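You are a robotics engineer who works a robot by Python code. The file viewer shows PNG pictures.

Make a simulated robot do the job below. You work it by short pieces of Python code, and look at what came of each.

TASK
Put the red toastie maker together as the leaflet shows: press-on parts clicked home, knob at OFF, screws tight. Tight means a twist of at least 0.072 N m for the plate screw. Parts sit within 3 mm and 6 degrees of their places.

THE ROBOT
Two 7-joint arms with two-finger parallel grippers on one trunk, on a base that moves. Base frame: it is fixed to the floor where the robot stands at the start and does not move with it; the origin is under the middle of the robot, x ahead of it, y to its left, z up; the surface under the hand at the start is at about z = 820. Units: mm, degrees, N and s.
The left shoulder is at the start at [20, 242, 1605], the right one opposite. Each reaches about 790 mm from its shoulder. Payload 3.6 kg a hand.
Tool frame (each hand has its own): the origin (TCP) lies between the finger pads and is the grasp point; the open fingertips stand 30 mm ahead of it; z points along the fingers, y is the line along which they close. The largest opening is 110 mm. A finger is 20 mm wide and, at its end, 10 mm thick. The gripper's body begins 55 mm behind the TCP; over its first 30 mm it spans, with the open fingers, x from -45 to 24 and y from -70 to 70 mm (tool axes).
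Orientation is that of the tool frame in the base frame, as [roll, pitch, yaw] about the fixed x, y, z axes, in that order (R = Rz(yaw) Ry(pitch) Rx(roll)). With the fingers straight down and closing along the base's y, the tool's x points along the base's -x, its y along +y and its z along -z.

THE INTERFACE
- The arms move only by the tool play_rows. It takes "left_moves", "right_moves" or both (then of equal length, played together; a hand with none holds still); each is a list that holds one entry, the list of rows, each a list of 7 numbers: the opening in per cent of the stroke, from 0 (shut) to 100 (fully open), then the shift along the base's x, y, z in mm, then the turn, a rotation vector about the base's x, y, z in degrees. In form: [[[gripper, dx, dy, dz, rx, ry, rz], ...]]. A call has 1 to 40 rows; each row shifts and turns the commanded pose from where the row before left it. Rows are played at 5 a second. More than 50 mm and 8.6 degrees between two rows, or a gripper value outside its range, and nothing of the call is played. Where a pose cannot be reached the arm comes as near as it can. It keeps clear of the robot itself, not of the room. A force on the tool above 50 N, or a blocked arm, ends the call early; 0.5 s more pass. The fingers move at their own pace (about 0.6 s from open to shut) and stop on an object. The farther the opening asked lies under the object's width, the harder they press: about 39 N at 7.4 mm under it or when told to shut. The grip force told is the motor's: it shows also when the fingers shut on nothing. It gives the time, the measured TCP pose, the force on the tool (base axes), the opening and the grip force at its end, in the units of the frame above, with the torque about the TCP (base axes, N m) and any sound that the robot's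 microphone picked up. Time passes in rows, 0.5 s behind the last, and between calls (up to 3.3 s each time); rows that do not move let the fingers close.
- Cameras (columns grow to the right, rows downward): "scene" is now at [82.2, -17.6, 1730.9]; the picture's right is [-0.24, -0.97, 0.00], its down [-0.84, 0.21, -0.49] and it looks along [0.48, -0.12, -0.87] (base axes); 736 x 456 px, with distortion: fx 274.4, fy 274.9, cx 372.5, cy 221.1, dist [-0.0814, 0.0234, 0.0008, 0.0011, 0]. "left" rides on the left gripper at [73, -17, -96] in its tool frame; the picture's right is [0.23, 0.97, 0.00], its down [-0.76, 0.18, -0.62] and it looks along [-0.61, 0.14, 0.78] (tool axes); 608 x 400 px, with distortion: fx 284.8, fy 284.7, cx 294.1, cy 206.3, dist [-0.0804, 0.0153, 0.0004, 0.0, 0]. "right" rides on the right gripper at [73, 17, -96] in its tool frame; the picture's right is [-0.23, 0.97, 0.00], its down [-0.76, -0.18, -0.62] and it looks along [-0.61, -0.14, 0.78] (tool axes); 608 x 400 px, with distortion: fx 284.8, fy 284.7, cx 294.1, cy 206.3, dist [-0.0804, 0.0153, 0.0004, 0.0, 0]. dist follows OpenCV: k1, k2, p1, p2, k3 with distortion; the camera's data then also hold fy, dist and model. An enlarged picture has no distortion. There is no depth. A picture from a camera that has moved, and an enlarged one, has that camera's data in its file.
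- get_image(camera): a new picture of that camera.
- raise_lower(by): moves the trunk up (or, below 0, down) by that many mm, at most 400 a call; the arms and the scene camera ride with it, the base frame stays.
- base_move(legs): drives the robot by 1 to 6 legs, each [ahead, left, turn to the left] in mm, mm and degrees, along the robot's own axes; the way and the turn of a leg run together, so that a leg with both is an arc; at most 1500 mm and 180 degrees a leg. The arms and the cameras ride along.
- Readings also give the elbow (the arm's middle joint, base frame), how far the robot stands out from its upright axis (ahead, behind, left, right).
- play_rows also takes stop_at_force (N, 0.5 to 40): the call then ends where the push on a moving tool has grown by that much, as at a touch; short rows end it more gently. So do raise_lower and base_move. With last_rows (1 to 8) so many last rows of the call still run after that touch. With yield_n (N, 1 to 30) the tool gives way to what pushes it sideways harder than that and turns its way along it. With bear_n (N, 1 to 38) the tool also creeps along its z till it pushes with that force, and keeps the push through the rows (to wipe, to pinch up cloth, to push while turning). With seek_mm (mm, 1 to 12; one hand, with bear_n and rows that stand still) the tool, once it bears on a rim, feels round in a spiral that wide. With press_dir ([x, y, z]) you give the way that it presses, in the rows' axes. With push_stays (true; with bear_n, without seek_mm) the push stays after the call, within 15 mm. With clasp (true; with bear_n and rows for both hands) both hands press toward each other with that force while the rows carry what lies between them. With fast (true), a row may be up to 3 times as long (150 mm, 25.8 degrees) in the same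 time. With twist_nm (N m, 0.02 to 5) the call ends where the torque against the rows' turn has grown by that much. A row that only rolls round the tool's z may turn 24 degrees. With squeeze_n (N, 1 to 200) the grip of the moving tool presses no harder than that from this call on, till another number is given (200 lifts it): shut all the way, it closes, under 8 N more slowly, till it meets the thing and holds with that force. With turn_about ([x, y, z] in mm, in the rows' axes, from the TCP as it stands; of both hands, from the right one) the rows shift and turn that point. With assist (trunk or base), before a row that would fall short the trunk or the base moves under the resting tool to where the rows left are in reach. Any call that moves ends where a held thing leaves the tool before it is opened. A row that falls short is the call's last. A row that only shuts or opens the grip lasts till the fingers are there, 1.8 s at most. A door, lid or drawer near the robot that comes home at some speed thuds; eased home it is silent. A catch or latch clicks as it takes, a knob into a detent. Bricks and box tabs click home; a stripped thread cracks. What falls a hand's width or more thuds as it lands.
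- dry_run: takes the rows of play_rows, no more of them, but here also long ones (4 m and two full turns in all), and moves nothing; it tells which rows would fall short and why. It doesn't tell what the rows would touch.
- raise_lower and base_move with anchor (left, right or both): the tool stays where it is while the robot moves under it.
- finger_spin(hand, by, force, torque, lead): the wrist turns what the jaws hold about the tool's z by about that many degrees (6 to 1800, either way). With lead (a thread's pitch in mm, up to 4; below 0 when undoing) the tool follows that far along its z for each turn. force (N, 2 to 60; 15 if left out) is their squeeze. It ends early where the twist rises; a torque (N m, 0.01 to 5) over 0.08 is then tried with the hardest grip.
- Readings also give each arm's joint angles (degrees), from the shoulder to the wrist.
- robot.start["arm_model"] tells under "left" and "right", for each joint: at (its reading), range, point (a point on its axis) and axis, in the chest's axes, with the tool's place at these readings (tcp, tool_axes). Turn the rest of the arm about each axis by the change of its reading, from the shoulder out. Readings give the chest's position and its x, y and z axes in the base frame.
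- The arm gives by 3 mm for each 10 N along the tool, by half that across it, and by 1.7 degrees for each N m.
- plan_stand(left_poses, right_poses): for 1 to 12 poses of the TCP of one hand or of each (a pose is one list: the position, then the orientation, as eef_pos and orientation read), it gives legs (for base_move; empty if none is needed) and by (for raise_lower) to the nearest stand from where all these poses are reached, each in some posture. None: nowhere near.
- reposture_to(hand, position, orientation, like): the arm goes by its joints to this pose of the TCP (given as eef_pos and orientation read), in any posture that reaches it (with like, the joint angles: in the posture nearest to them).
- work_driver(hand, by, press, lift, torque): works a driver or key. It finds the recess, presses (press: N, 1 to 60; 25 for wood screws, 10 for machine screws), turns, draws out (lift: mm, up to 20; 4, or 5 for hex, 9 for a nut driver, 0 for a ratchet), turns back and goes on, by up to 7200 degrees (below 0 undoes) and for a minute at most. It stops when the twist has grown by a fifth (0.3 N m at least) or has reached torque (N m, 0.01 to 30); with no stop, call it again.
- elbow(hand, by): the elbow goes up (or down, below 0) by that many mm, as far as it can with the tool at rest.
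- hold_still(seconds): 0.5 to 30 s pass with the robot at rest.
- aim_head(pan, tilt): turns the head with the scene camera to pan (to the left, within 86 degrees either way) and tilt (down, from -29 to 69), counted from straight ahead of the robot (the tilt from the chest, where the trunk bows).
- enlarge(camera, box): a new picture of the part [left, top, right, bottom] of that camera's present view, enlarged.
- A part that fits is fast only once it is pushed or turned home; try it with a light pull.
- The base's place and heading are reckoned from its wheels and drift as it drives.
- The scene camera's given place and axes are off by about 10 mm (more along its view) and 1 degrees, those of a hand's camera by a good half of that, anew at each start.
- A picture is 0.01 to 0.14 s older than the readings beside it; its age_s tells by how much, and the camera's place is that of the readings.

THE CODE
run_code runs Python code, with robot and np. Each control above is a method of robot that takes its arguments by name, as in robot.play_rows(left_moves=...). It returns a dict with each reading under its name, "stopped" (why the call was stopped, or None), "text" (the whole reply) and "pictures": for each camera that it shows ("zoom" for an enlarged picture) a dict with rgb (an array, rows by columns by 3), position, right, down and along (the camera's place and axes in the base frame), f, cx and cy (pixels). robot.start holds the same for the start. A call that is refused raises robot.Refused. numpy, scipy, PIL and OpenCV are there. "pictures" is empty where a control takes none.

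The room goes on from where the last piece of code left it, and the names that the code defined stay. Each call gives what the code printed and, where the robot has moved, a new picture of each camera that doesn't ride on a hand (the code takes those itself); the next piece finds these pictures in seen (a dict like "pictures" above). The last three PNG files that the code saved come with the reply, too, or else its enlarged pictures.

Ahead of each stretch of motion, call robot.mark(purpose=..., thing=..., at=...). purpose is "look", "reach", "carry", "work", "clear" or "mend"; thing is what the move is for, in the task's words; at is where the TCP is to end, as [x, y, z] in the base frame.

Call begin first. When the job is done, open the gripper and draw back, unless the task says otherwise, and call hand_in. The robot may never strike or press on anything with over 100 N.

Request:
begin()

```text
The code runs in /workdir/runs/start0.
clock: 0.0
left_eef_pos: [279.8, 49.6, 1104.1]
left_orientation: [180.0, 0.0, -179.9]
left_force: [-0.4, 0.2, 0.0]
left_wrist_torque: [0.01, -0.01, 0.02]
left_gripper_width: 110.3
left_grip_force: 0.0
left_joint angles: [-0.4, -2.2, -34.5, 95.1, 37.8, -118.1, 74.1]
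left_elbow: [43.1, 213.1, 1293.3]
right_eef_pos: [354.1, -209.1, 1114.8]
right_orientation: [-180.0, 0.1, -180.0]
right_force: [-1.0, 1.1, 0.0]
right_wrist_torque: [-0.01, 0.01, -0.04]
right_gripper_width: 110.0
right_grip_force: 0.0
right_joint angles: [2.9, -3.6, -2.3, 94.7, 37.9, -120.8, 43.4]
right_elbow: [64.4, -216.6, 1295.1]
trunk travel left (down, up): [-718.0, 45.0]
robot x, y, heading: [1.3, -0.8, -0.1]
stands out: [413.0, 270.0, 303.0, 298.0]
chest position: [0.9, -0.2, 1605.0]
chest axes: [[1.0, 0.0, -0.0009], [0.0, 1.0, 0.0], [0.0009, 0.0, 1.0]]
head pan, tilt: [-13.7, 60.4]
at 0 s; pictures: scene
```

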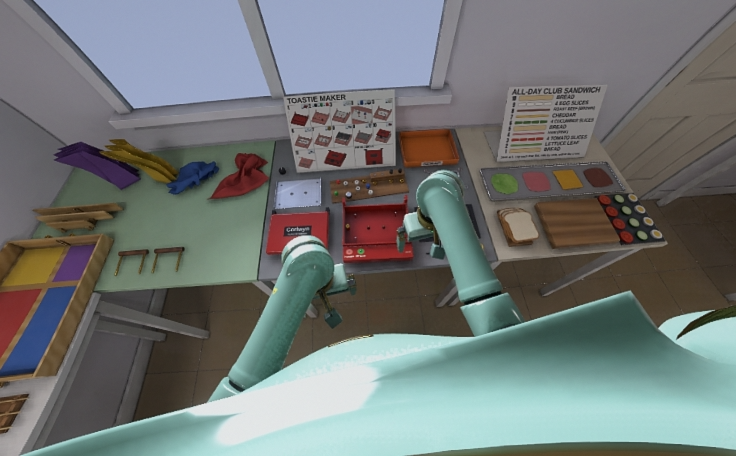

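```python
from PIL import Image
import json
def save(p,name):
    Image.fromarray(np.asarray(p['rgb']).astype(np.uint8)).save(name)
r=robot.enlarge(camera='scene',box=[275,85,405,180]); Z1=r['pictures']['zoom']; save(Z1,'z1.png')
print(Z1['rgb'].shape, {k:v for k,v in Z1.items() if k!='rgb'})
r=robot.enlarge(camera='scene',box=[260,160,380,270]); Z2=r['pictures']['zoom']; save(Z2,'z2.png')
r=robot.enlarge(camera='scene',box=[360,120,490,270]); Z3=r['pictures']['zoom']; save(Z3,'z3.png')
print(robot.start.keys())
print(r['text'])
```

```text
(454, 736, 3) {'position': array([  82.2,  -17.6, 1730.9]), 'right': array([-0.2376, -0.9714,  0.    ]), 'down': array([-0.8447,  0.2066, -0.4937]), 'along': array([ 0.4795, -0.1173, -0.8696]), 'f': 1258.9, 'cx': 522.9, 'cy': 642.9, 'age_s': 0.031}
dict_keys(['stopped', 'text', 'clock', 'left_eef_pos', 'left_orientation', 'left_force', 'left_wrist_torque', 'left_gripper_width', 'left_grip_force', 'left_joint angles', 'left_elbow', 'right_eef_pos', 'right_orientation', 'right_force', 'right_wrist_torque', 'right_gripper_width', 'right_grip_force', 'right_joint angles', 'right_elbow', 'trunk travel left (down, up)', 'robot x, y, heading', 'stands out', 'chest position', 'chest axes', 'head pan, tilt', 'pictures', 'arm_model'])
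2.97 times; it has an f, cx and cy of its own
at 0 s; pictures: z1.png, z2.png, z3.png
```

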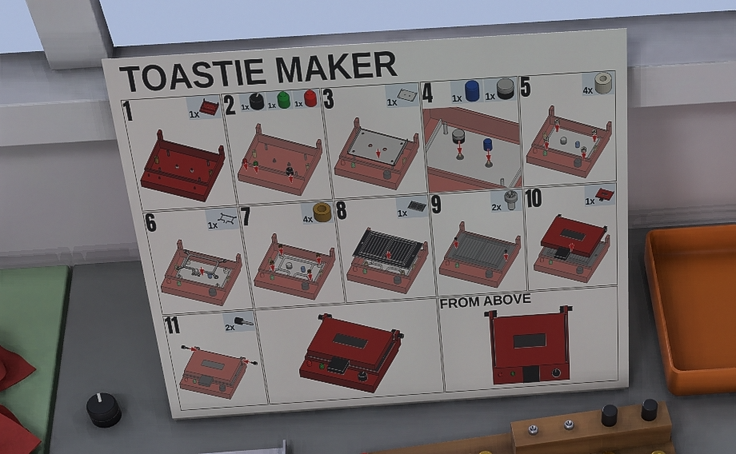

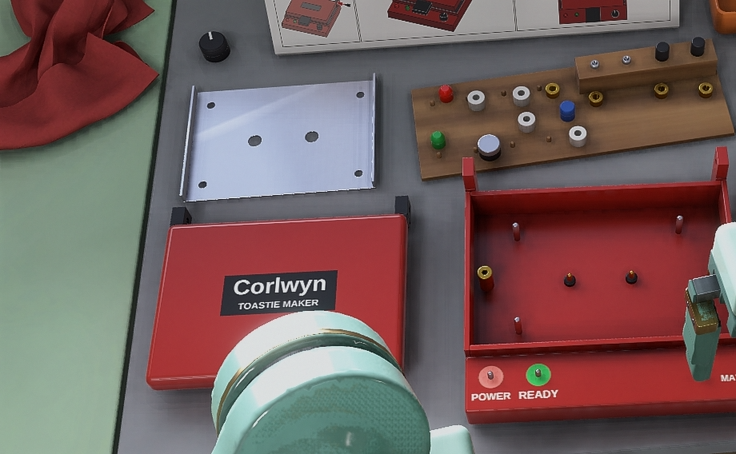

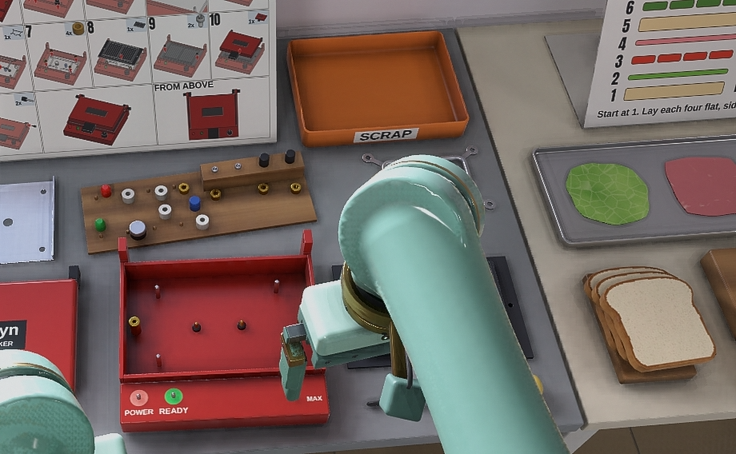

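```python
def zoom(cam,box,name,up=1):
    r=robot.enlarge(camera=cam,box=box); Z=r['pictures']['zoom']
    im=Image.fromarray(np.asarray(Z['rgb']).astype(np.uint8))
    if up!=1: im=im.resize((int(im.width*up),int(im.height*up)),Image.LANCZOS)
    im.save(name); print(r['text'].split('\n')[0], Z['f'],Z['cx'],Z['cy'],Z['rgb'].shape)
    return Z
a=zoom('scene',[283,100,343,137],'a.png',2)
a=zoom('scene',[340,94,400,131],'b.png',2)
a=zoom('scene',[286,123,346,160],'c.png',2)
```

```text
11.55 times; it has an f, cx and cy of its own 3170.0 1070.7 1433.3 (454, 736, 3)
11.79 times; it has an f, cx and cy of its own 3236.2 398.5 1525.5 (454, 736, 3)
11.77 times; it has an f, cx and cy of its own 3228.7 1044.2 1175.9 (454, 736, 3)
at 0 s; pictures: a.png, b.png, c.png
```

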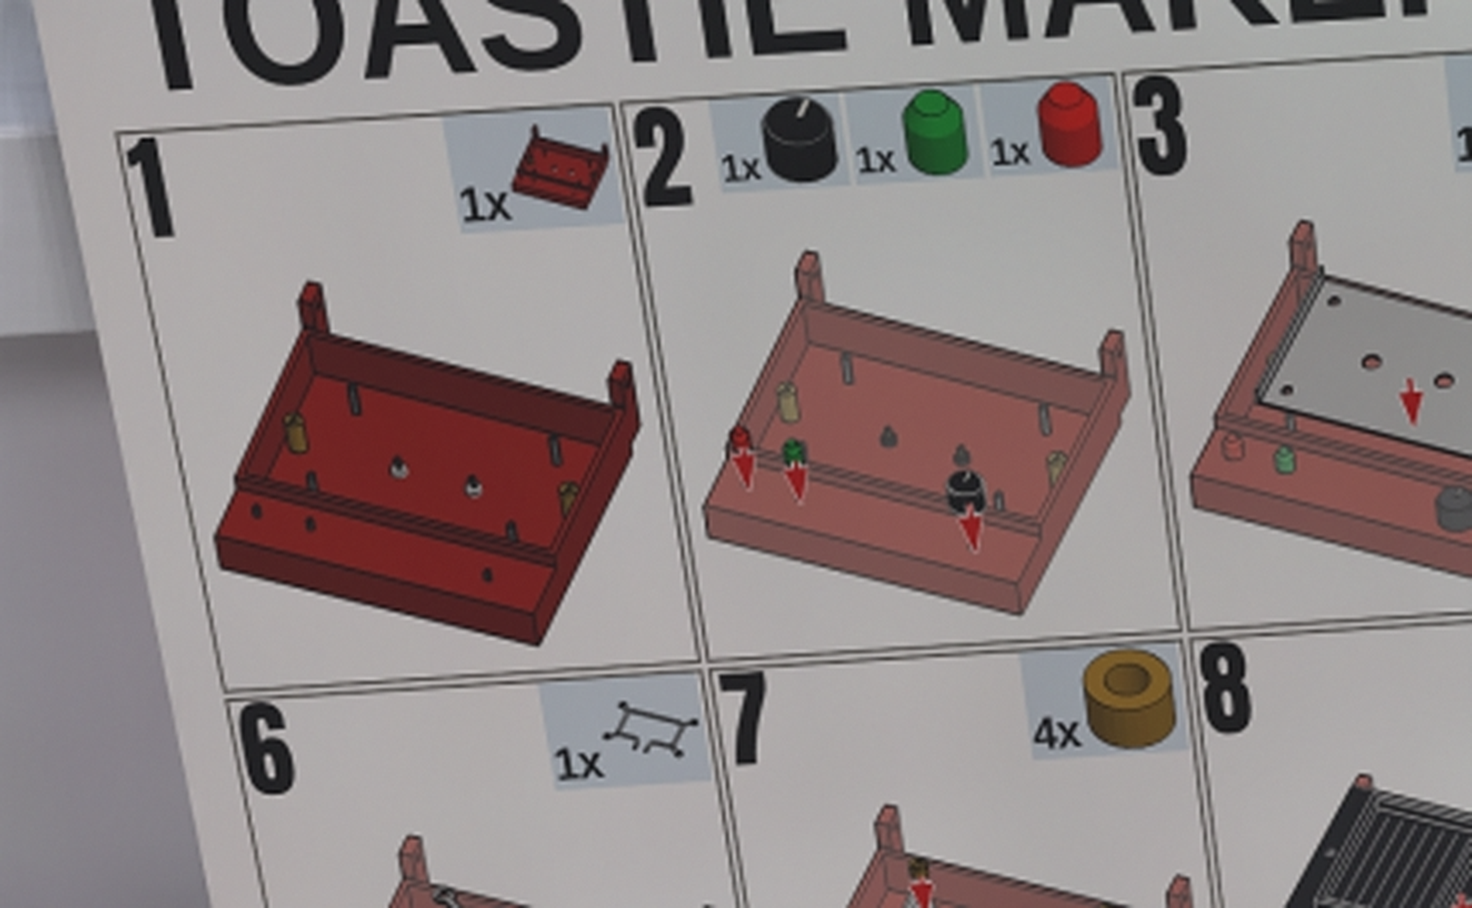

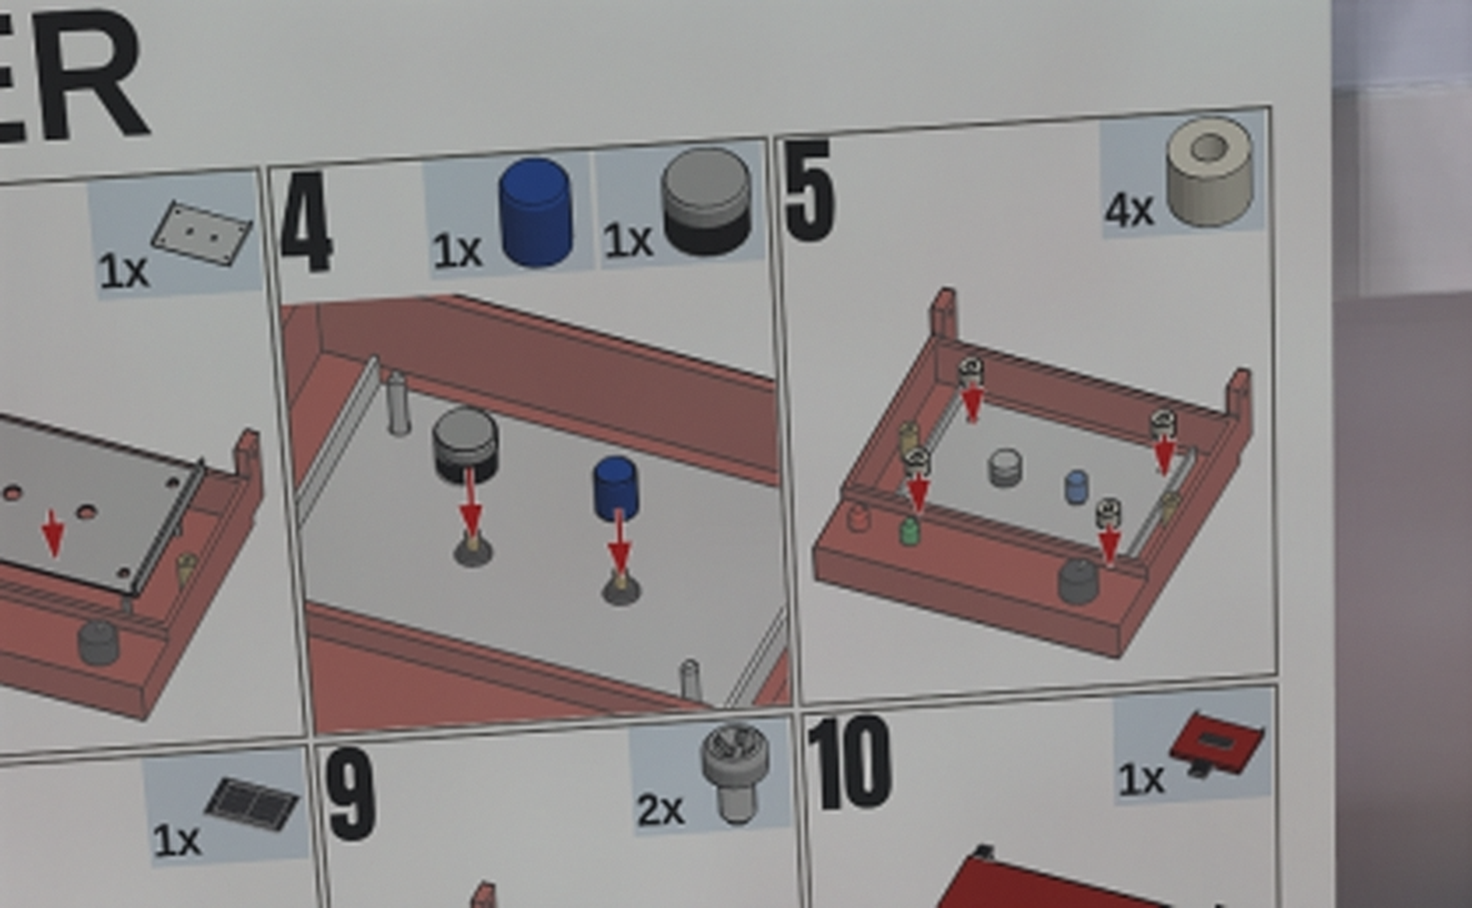

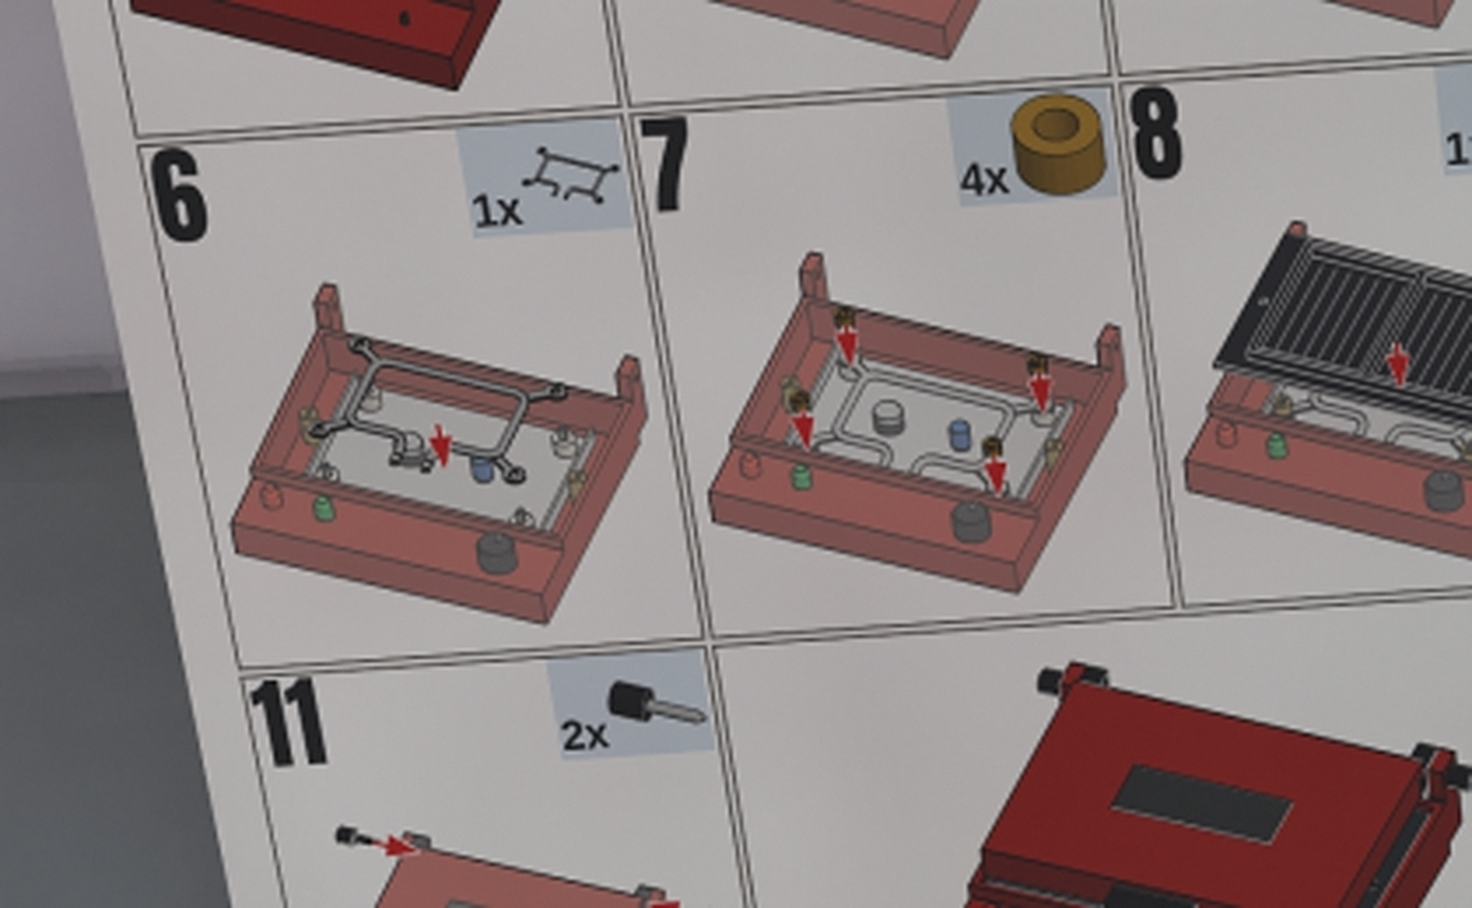

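```python
a=zoom('scene',[340,118,400,155],'a.png',2)
a=zoom('scene',[290,140,350,177],'b.png',2)
a=zoom('scene',[345,137,405,174],'c.png',2)
```

```text
11.96 times; it has an f, cx and cy of its own 3281.9 398.9 1247.7 (454, 736, 3)
11.93 times; it has an f, cx and cy of its own 3274.2 1003.1 981.3 (454, 736, 3)
12.07 times; it has an f, cx and cy of its own 3313.1 338.2 1023.1 (454, 736, 3)
at 0 s; pictures: a.png, b.png, c.png
```

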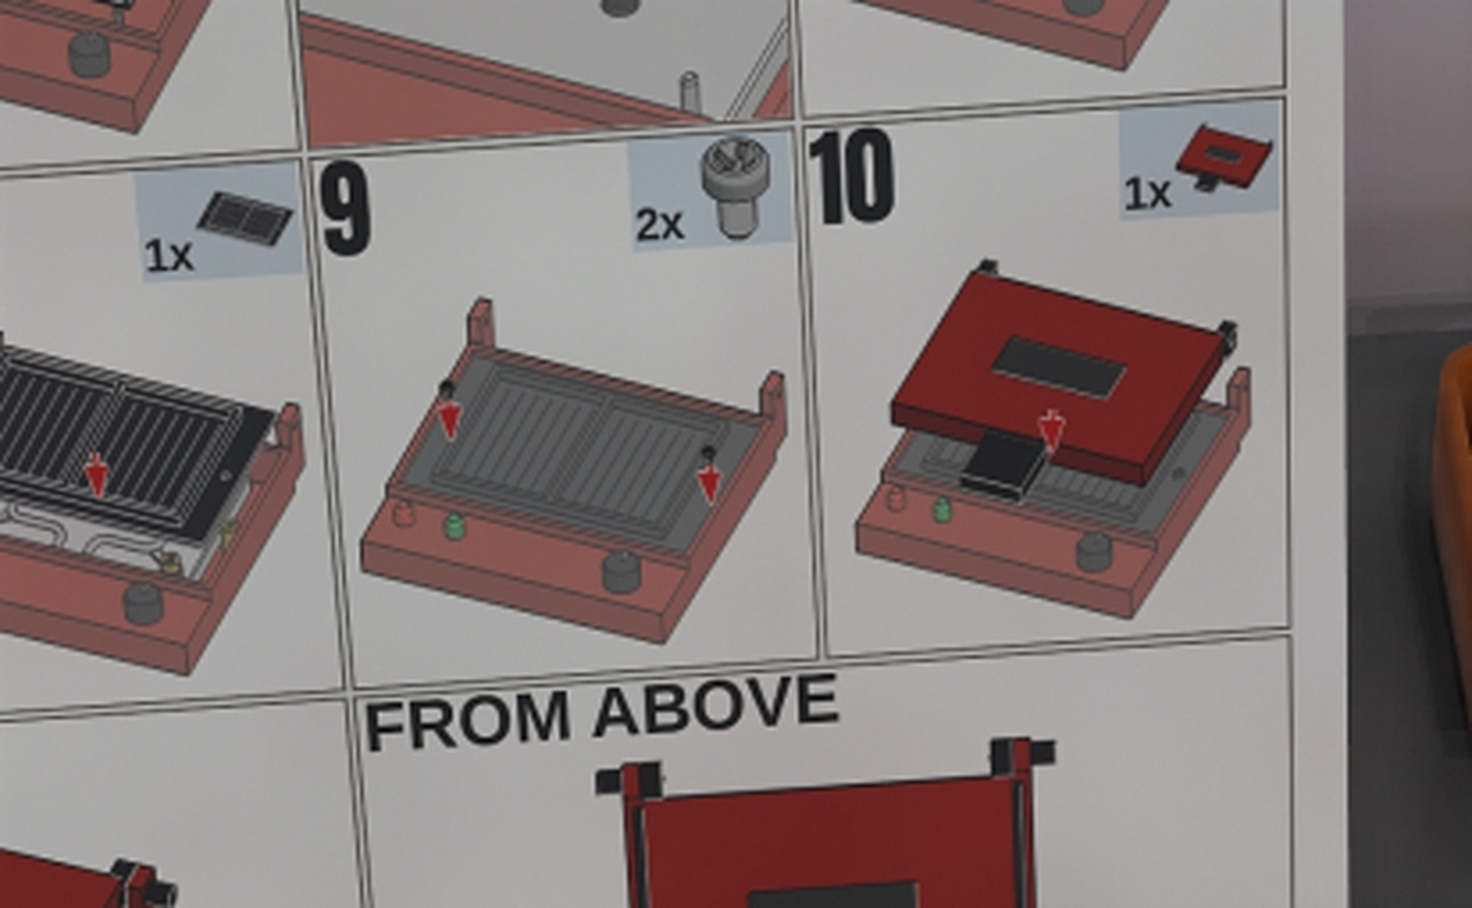

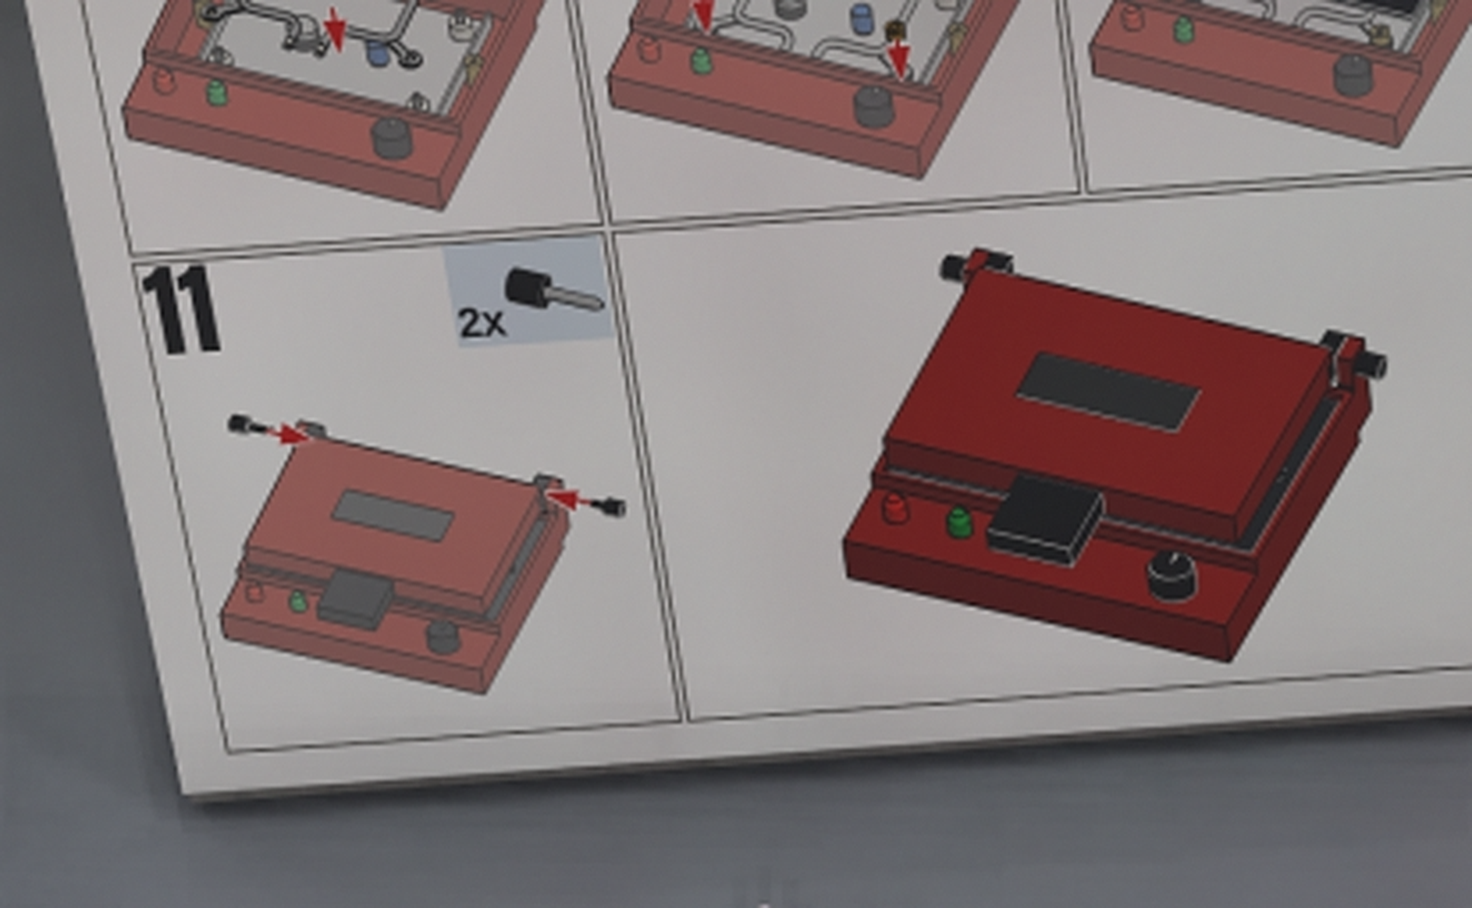

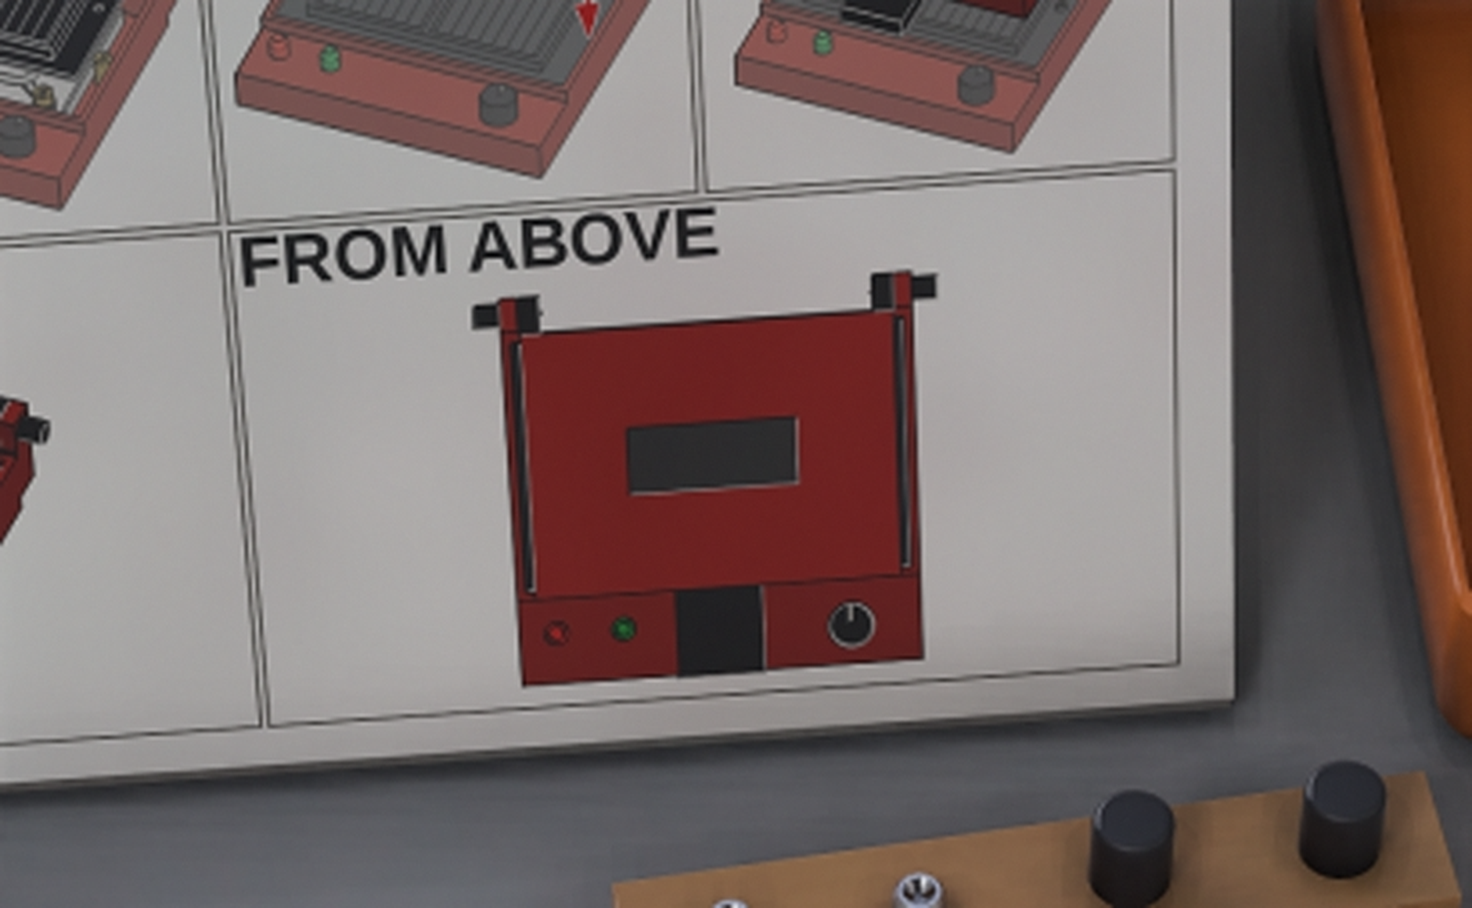

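```python
L0=robot.get_image(camera='left')['pictures']['left']; R0=robot.get_image(camera='right')['pictures']['right']
S0=robot.get_image(camera='scene')['pictures']['scene']
def saveup(p,name,up=2):
    im=Image.fromarray(np.asarray(p['rgb']).astype(np.uint8)); im.resize((im.width*up,im.height*up),Image.LANCZOS).save(name)
saveup(L0,'l.png');saveup(R0,'r.png');saveup(S0,'s.png')
for p in (L0,R0,S0): print({k:v for k,v in p.items() if k!='rgb'})
print(robot.start['arm_model'])
```

```text
{'position': array([ 207.9,   32.1, 1199.1]), 'right': array([-2.283e-01,  9.736e-01, -1.000e-04]), 'down': array([0.7612, 0.1786, 0.6234]), 'along': array([ 0.607 ,  0.1422, -0.7819]), 'f': 284.8, 'cx': 294.1, 'cy': 206.3, 'fy': 284.7, 'dist': array([-0.0804,  0.0153,  0.0004,  0.    ,  0.    ]), 'model': 'radial', 'age_s': 0.049}
{'position': array([ 281.5, -191. , 1211.3]), 'right': array([2.269e-01, 9.739e-01, 5.000e-04]), 'down': array([ 0.7634, -0.1781,  0.6209]), 'along': array([ 0.6048, -0.1404, -0.7839]), 'f': 284.8, 'cx': 294.1, 'cy': 206.3, 'fy': 284.7, 'dist': array([-0.0804,  0.0153,  0.0004,  0.    ,  0.    ]), 'model': 'radial', 'age_s': 0.052}
{'position': array([  82.2,  -17.6, 1730.9]), 'right': array([-0.2376, -0.9714,  0.    ]), 'down': array([-0.8447,  0.2066, -0.4937]), 'along': array([ 0.4795, -0.1173, -0.8696]), 'f': 274.4, 'cx': 372.5, 'cy': 221.1, 'fy': 274.9, 'dist': array([-0.0814,  0.0234,  0.0008,  0.0011,  0.    ]), 'model': 'radial', 'age_s': 0.031}
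{'left': {'at': [-0.41, -2.18, -34.49, 95.07, 37.79, -118.13, 74.14], 'range': [[-66.0, 170.0], [-23.0, 147.0], [-147.0, 147.0], [2.0, 144.0], [-164.0, 164.0], [-164.0, 164.0], [-172.0, 172.0]], 'point': [[19.6, 173.8, 0.2], [19.6, 241.8, 0.2], [19.0, 238.2, -93.3], [41.5, 213.4, -311.1], [119.2, 159.2, -330.5], [280.1, 49.5, -310.1], [280.1, 49.5, -365.1]], 'axis': [[0.0, -1.0, 0.0], [1.0, 0.0, -0.0069], [0.0069, 0.0381, 0.9993], [-0.5661, -0.8236, 0.0353], [-0.8217, 0.5603, -0.1041], [-0.8334, -0.2367, 0.4995], [-0.0008, 0.0001, 1.0]], 'slides': [False, False, False, False, False, False, False], 'tcp': [280.3, 49.5, -500.1], 'tool_axes': [[-1.0, -0.0001, -0.0008], [-0.0001, 1.0, -0.0001], [0.0008, -0.0001, -1.0]]}, 'right': {'at': [2.94, -3.59, -2.28, 94.66, 37.86, -120.82, 43.37], 'range': [[-66.0, 170.0], [-23.0, 147.0], [-147.0, 147.0], [2.0, 144.0], [-164.0, 164.0], [-164.0, 164.0], [-172.0, 172.0]], 'point': [[19.6, -173.6, 0.3], [19.6, -241.6, 0.3], [24.5, -235.8, -93.0], [64.8, -220.9, -309.1], [159.9, -215.8, -325.6], [353.8, -209.1, -299.2], [353.9, -209.1, -354.2]], 'axis': [[0.0, -1.0, 0.0], [-0.9987, 0.0, -0.0515], [0.0514, 0.0626, -0.9967], [0.043, -0.9972, -0.0604], [0.9903, 0.0345, 0.1348], [0.595, -0.6296, -0.4996], [0.0008, -0.0002, -1.0]], 'slides': [False, False, False, False, False, False, False], 'tcp': [354.0, -209.1, -489.2], 'tool_axes': [[-1.0, 0.0001, -0.0008], [0.0001, 1.0, -0.0002], [0.0008, -0.0002, -1.0]]}}
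at 0 s; pictures: l.png, r.png, s.png
```

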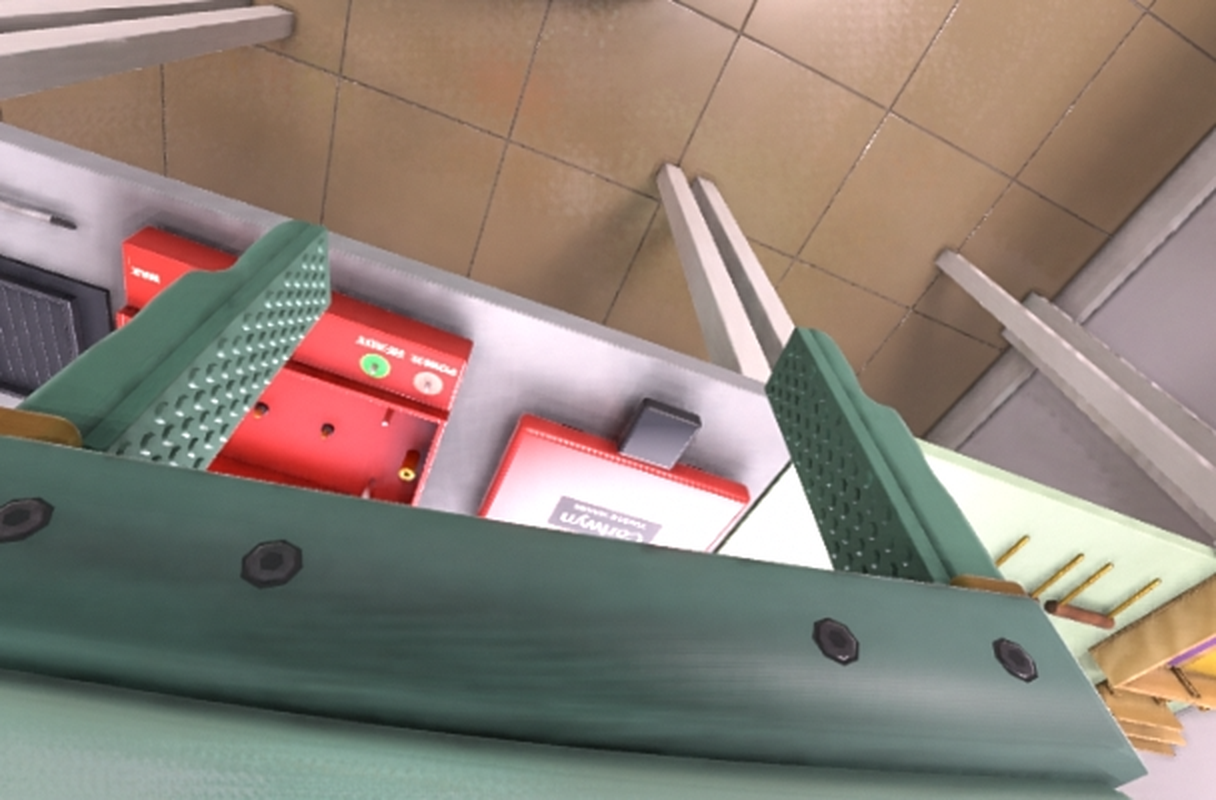

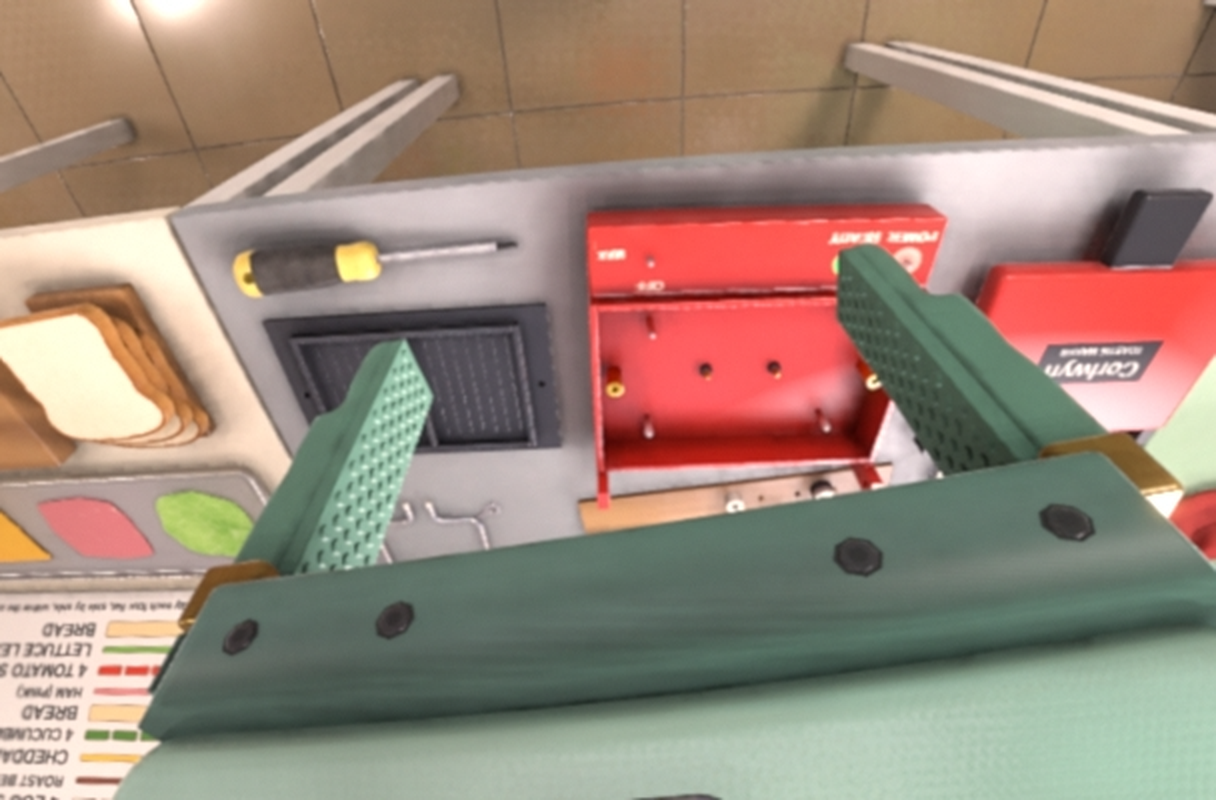

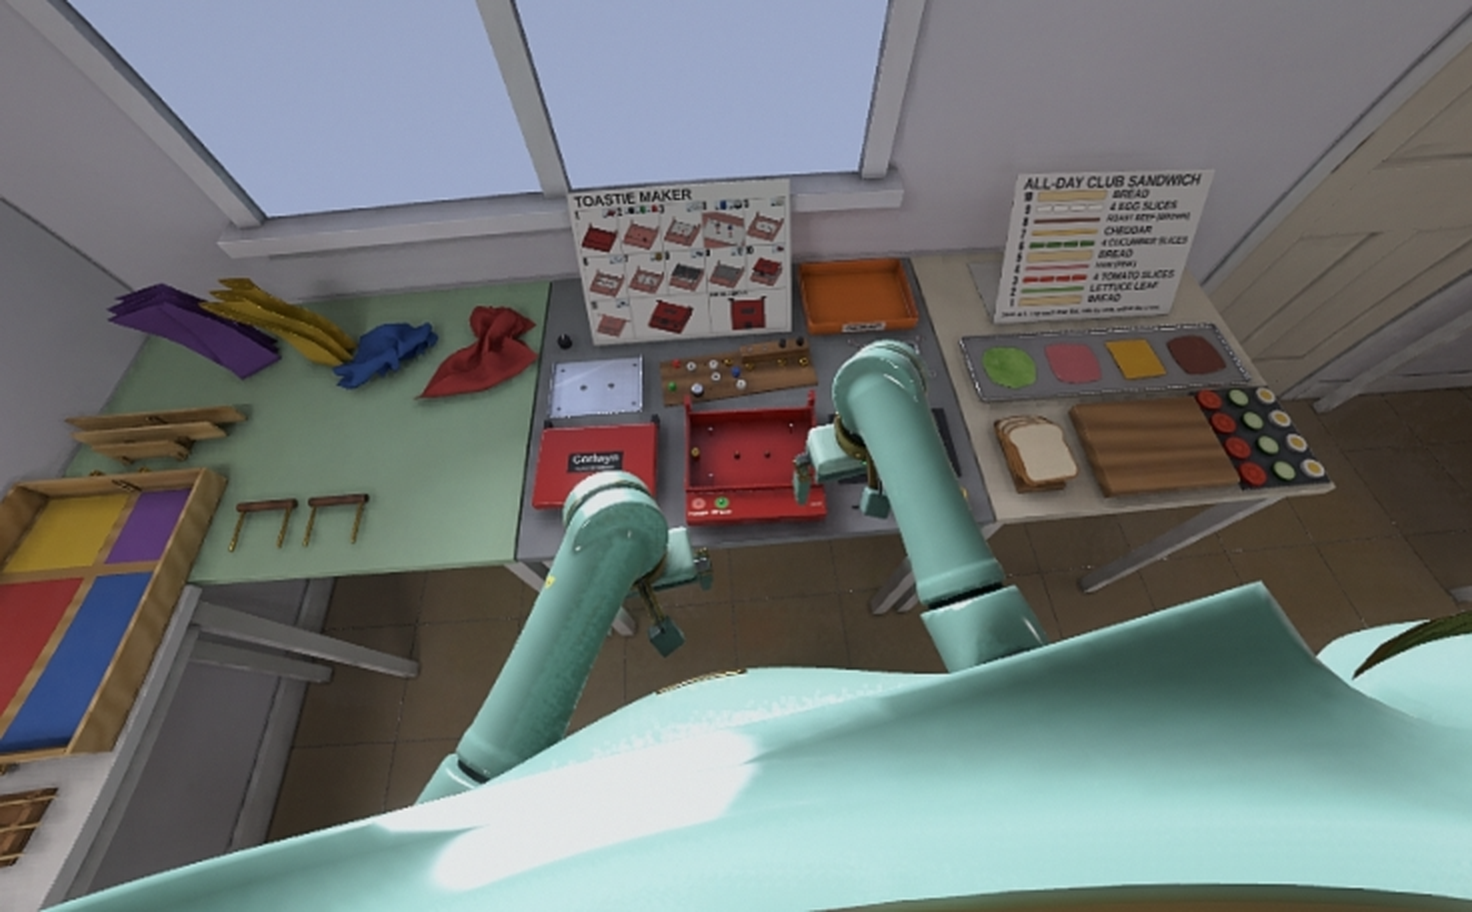

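```python
import cv2
from scipy.spatial.transform import Rotation as Rot
from scipy.optimize import least_squares
np.set_printoptions(precision=2,suppress=True,linewidth=160)
def camR(p): 
    M=np.array([p['right'],p['down'],p['along']],float).T
    u,s,vt=np.linalg.svd(M); return u@vt
def camK(p): return np.array([[p['f'],0,p['cx']],[0,p.get('fy',p['f']),p['cy']],[0,0,1.]])
def ray(p,uv):
    d=p.get('dist',None)
    if d is None: x=np.array([(uv[0]-p['cx'])/p['f'],(uv[1]-p['cy'])/p.get('fy',p['f'])])
    else: x=cv2.undistortPointsIter(np.array([[uv]],float),camK(p),np.array(d,float),None,None,(3,100,1e-10))[0,0]
    v=camR(p)@np.array([x[0],x[1],1.]); return v/np.linalg.norm(v)
def onz(p,uv,z):
    v=ray(p,uv); o=np.array(p['position'],float); return o+v*(z-o[2])/v[2]
def proj(p,X):
    X=np.atleast_2d(np.array(X,float)); c=(X-np.array(p['position']))@camR(p)
    d=p.get('dist',None); d=np.zeros(5) if d is None else np.array(d,float)
    return cv2.projectPoints(c,np.zeros(3),np.zeros(3),camK(p),d)[0][:,0].squeeze()
def tri(obs):
    A=np.zeros((3,3));b=np.zeros(3)
    for p,uv in obs:
        v=ray(p,uv);M=np.eye(3)-np.outer(v,v);A+=M;b+=M@np.array(p['position'])
    X=np.linalg.solve(A,b)
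    return X,[np.linalg.norm(np.cross(X-p['position'],ray(p,uv))) for p,uv in obs]
def zoom(cam,box,name,up=2):
    r=robot.enlarge(camera=cam,box=[float(b) for b in box]); Z=r['pictures']['zoom']
    im=Image.fromarray(np.asarray(Z['rgb']).astype(np.uint8))
    if up!=1: im=im.resize((int(im.width*up),int(im.height*up)),Image.LANCZOS)
    if name: im.save(name)
    return Z
SB=zoom('scene',[325,163,415,218],'a.png')
SC=zoom('scene',[330,192,450,267],'b.png')
SD=zoom('scene',[260,160,360,222],'c.png')
```

```text
at 0 s; pictures: a.png, b.png, c.png
```

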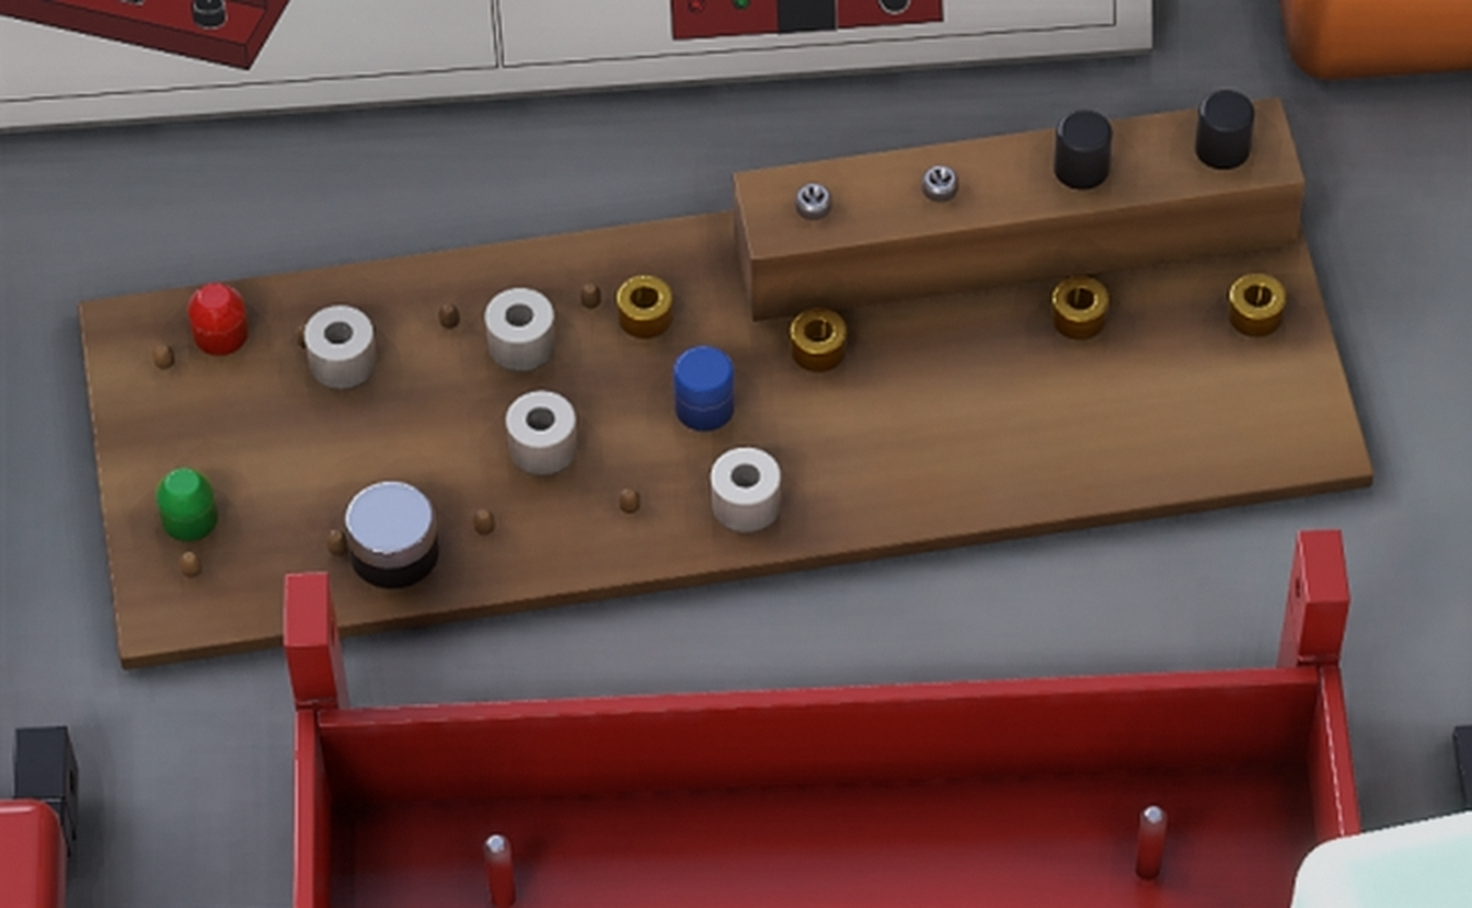

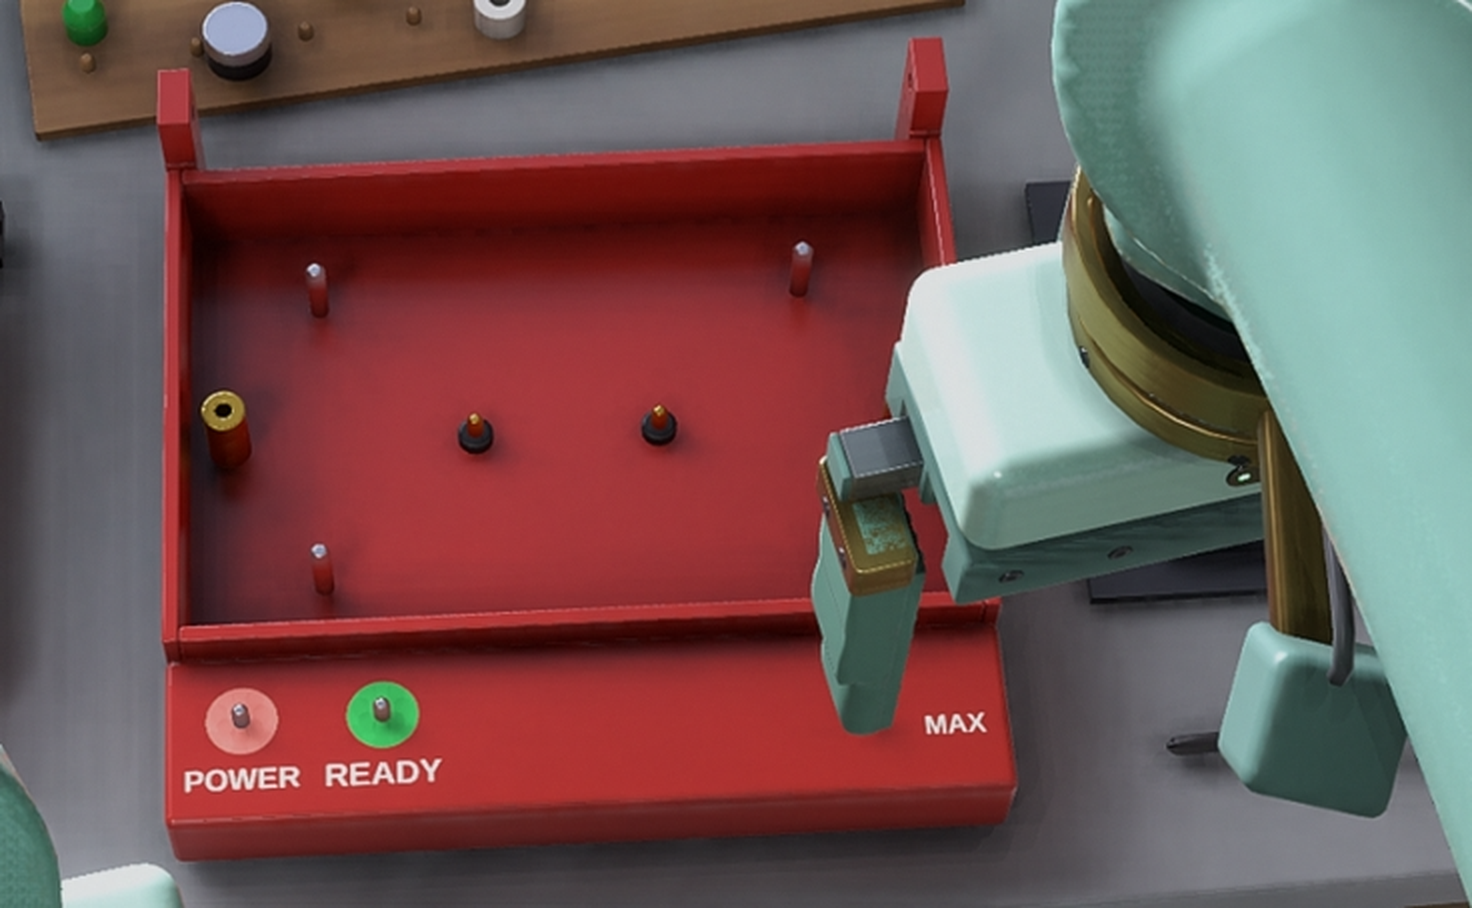

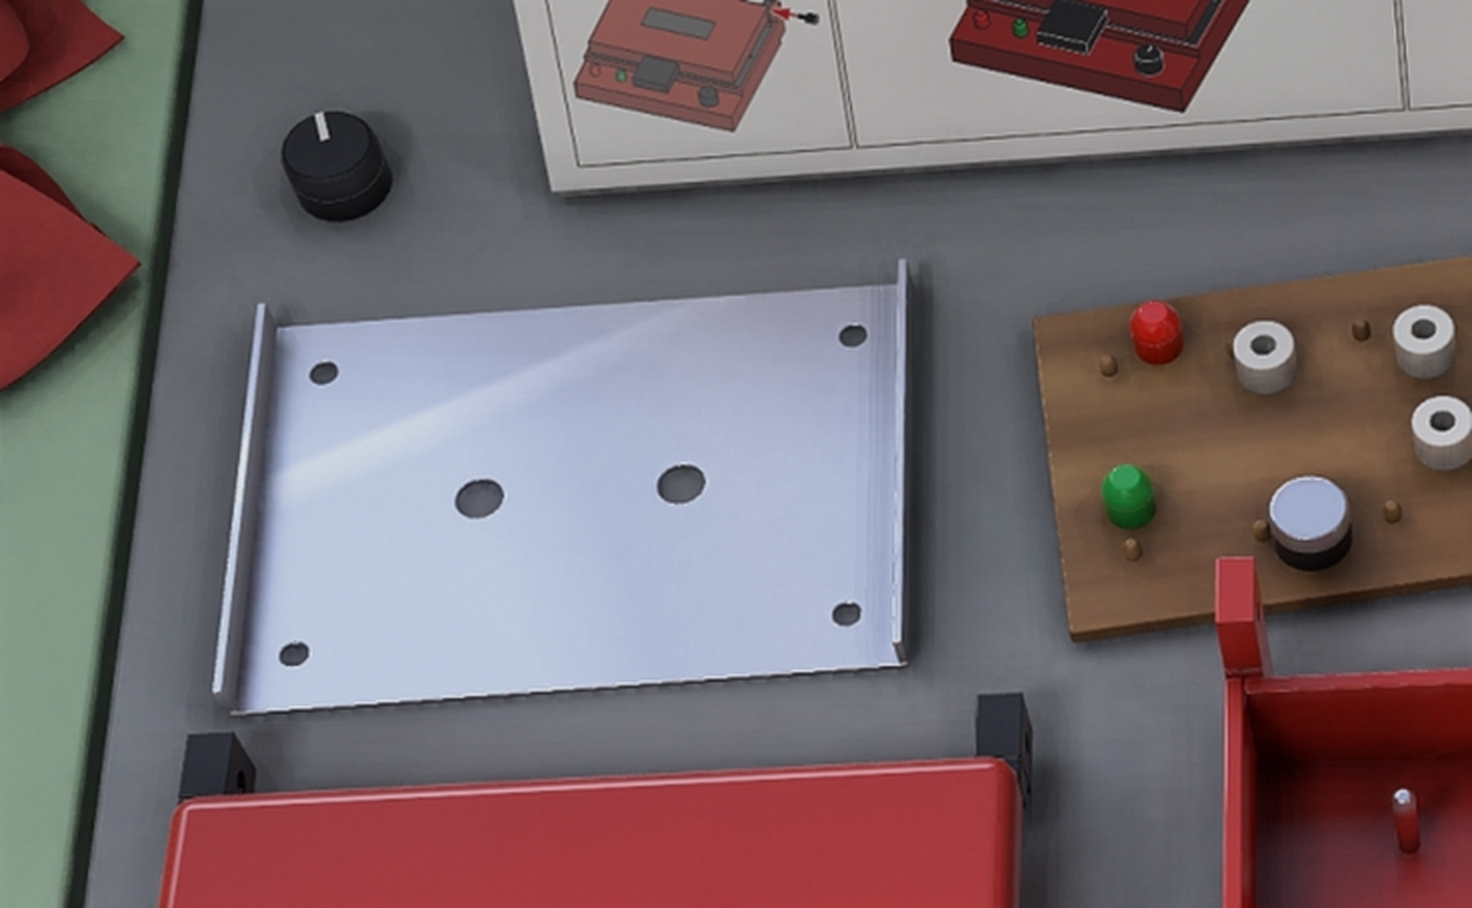

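```python
RA=zoom('right',[280,90,490,270],'a.png')
RB=zoom('right',[100,100,300,280],'b.png')
LA=zoom('left',[130,130,400,290],'c.png')
```

```text
at 0 s; pictures: a.png, b.png, c.png
```

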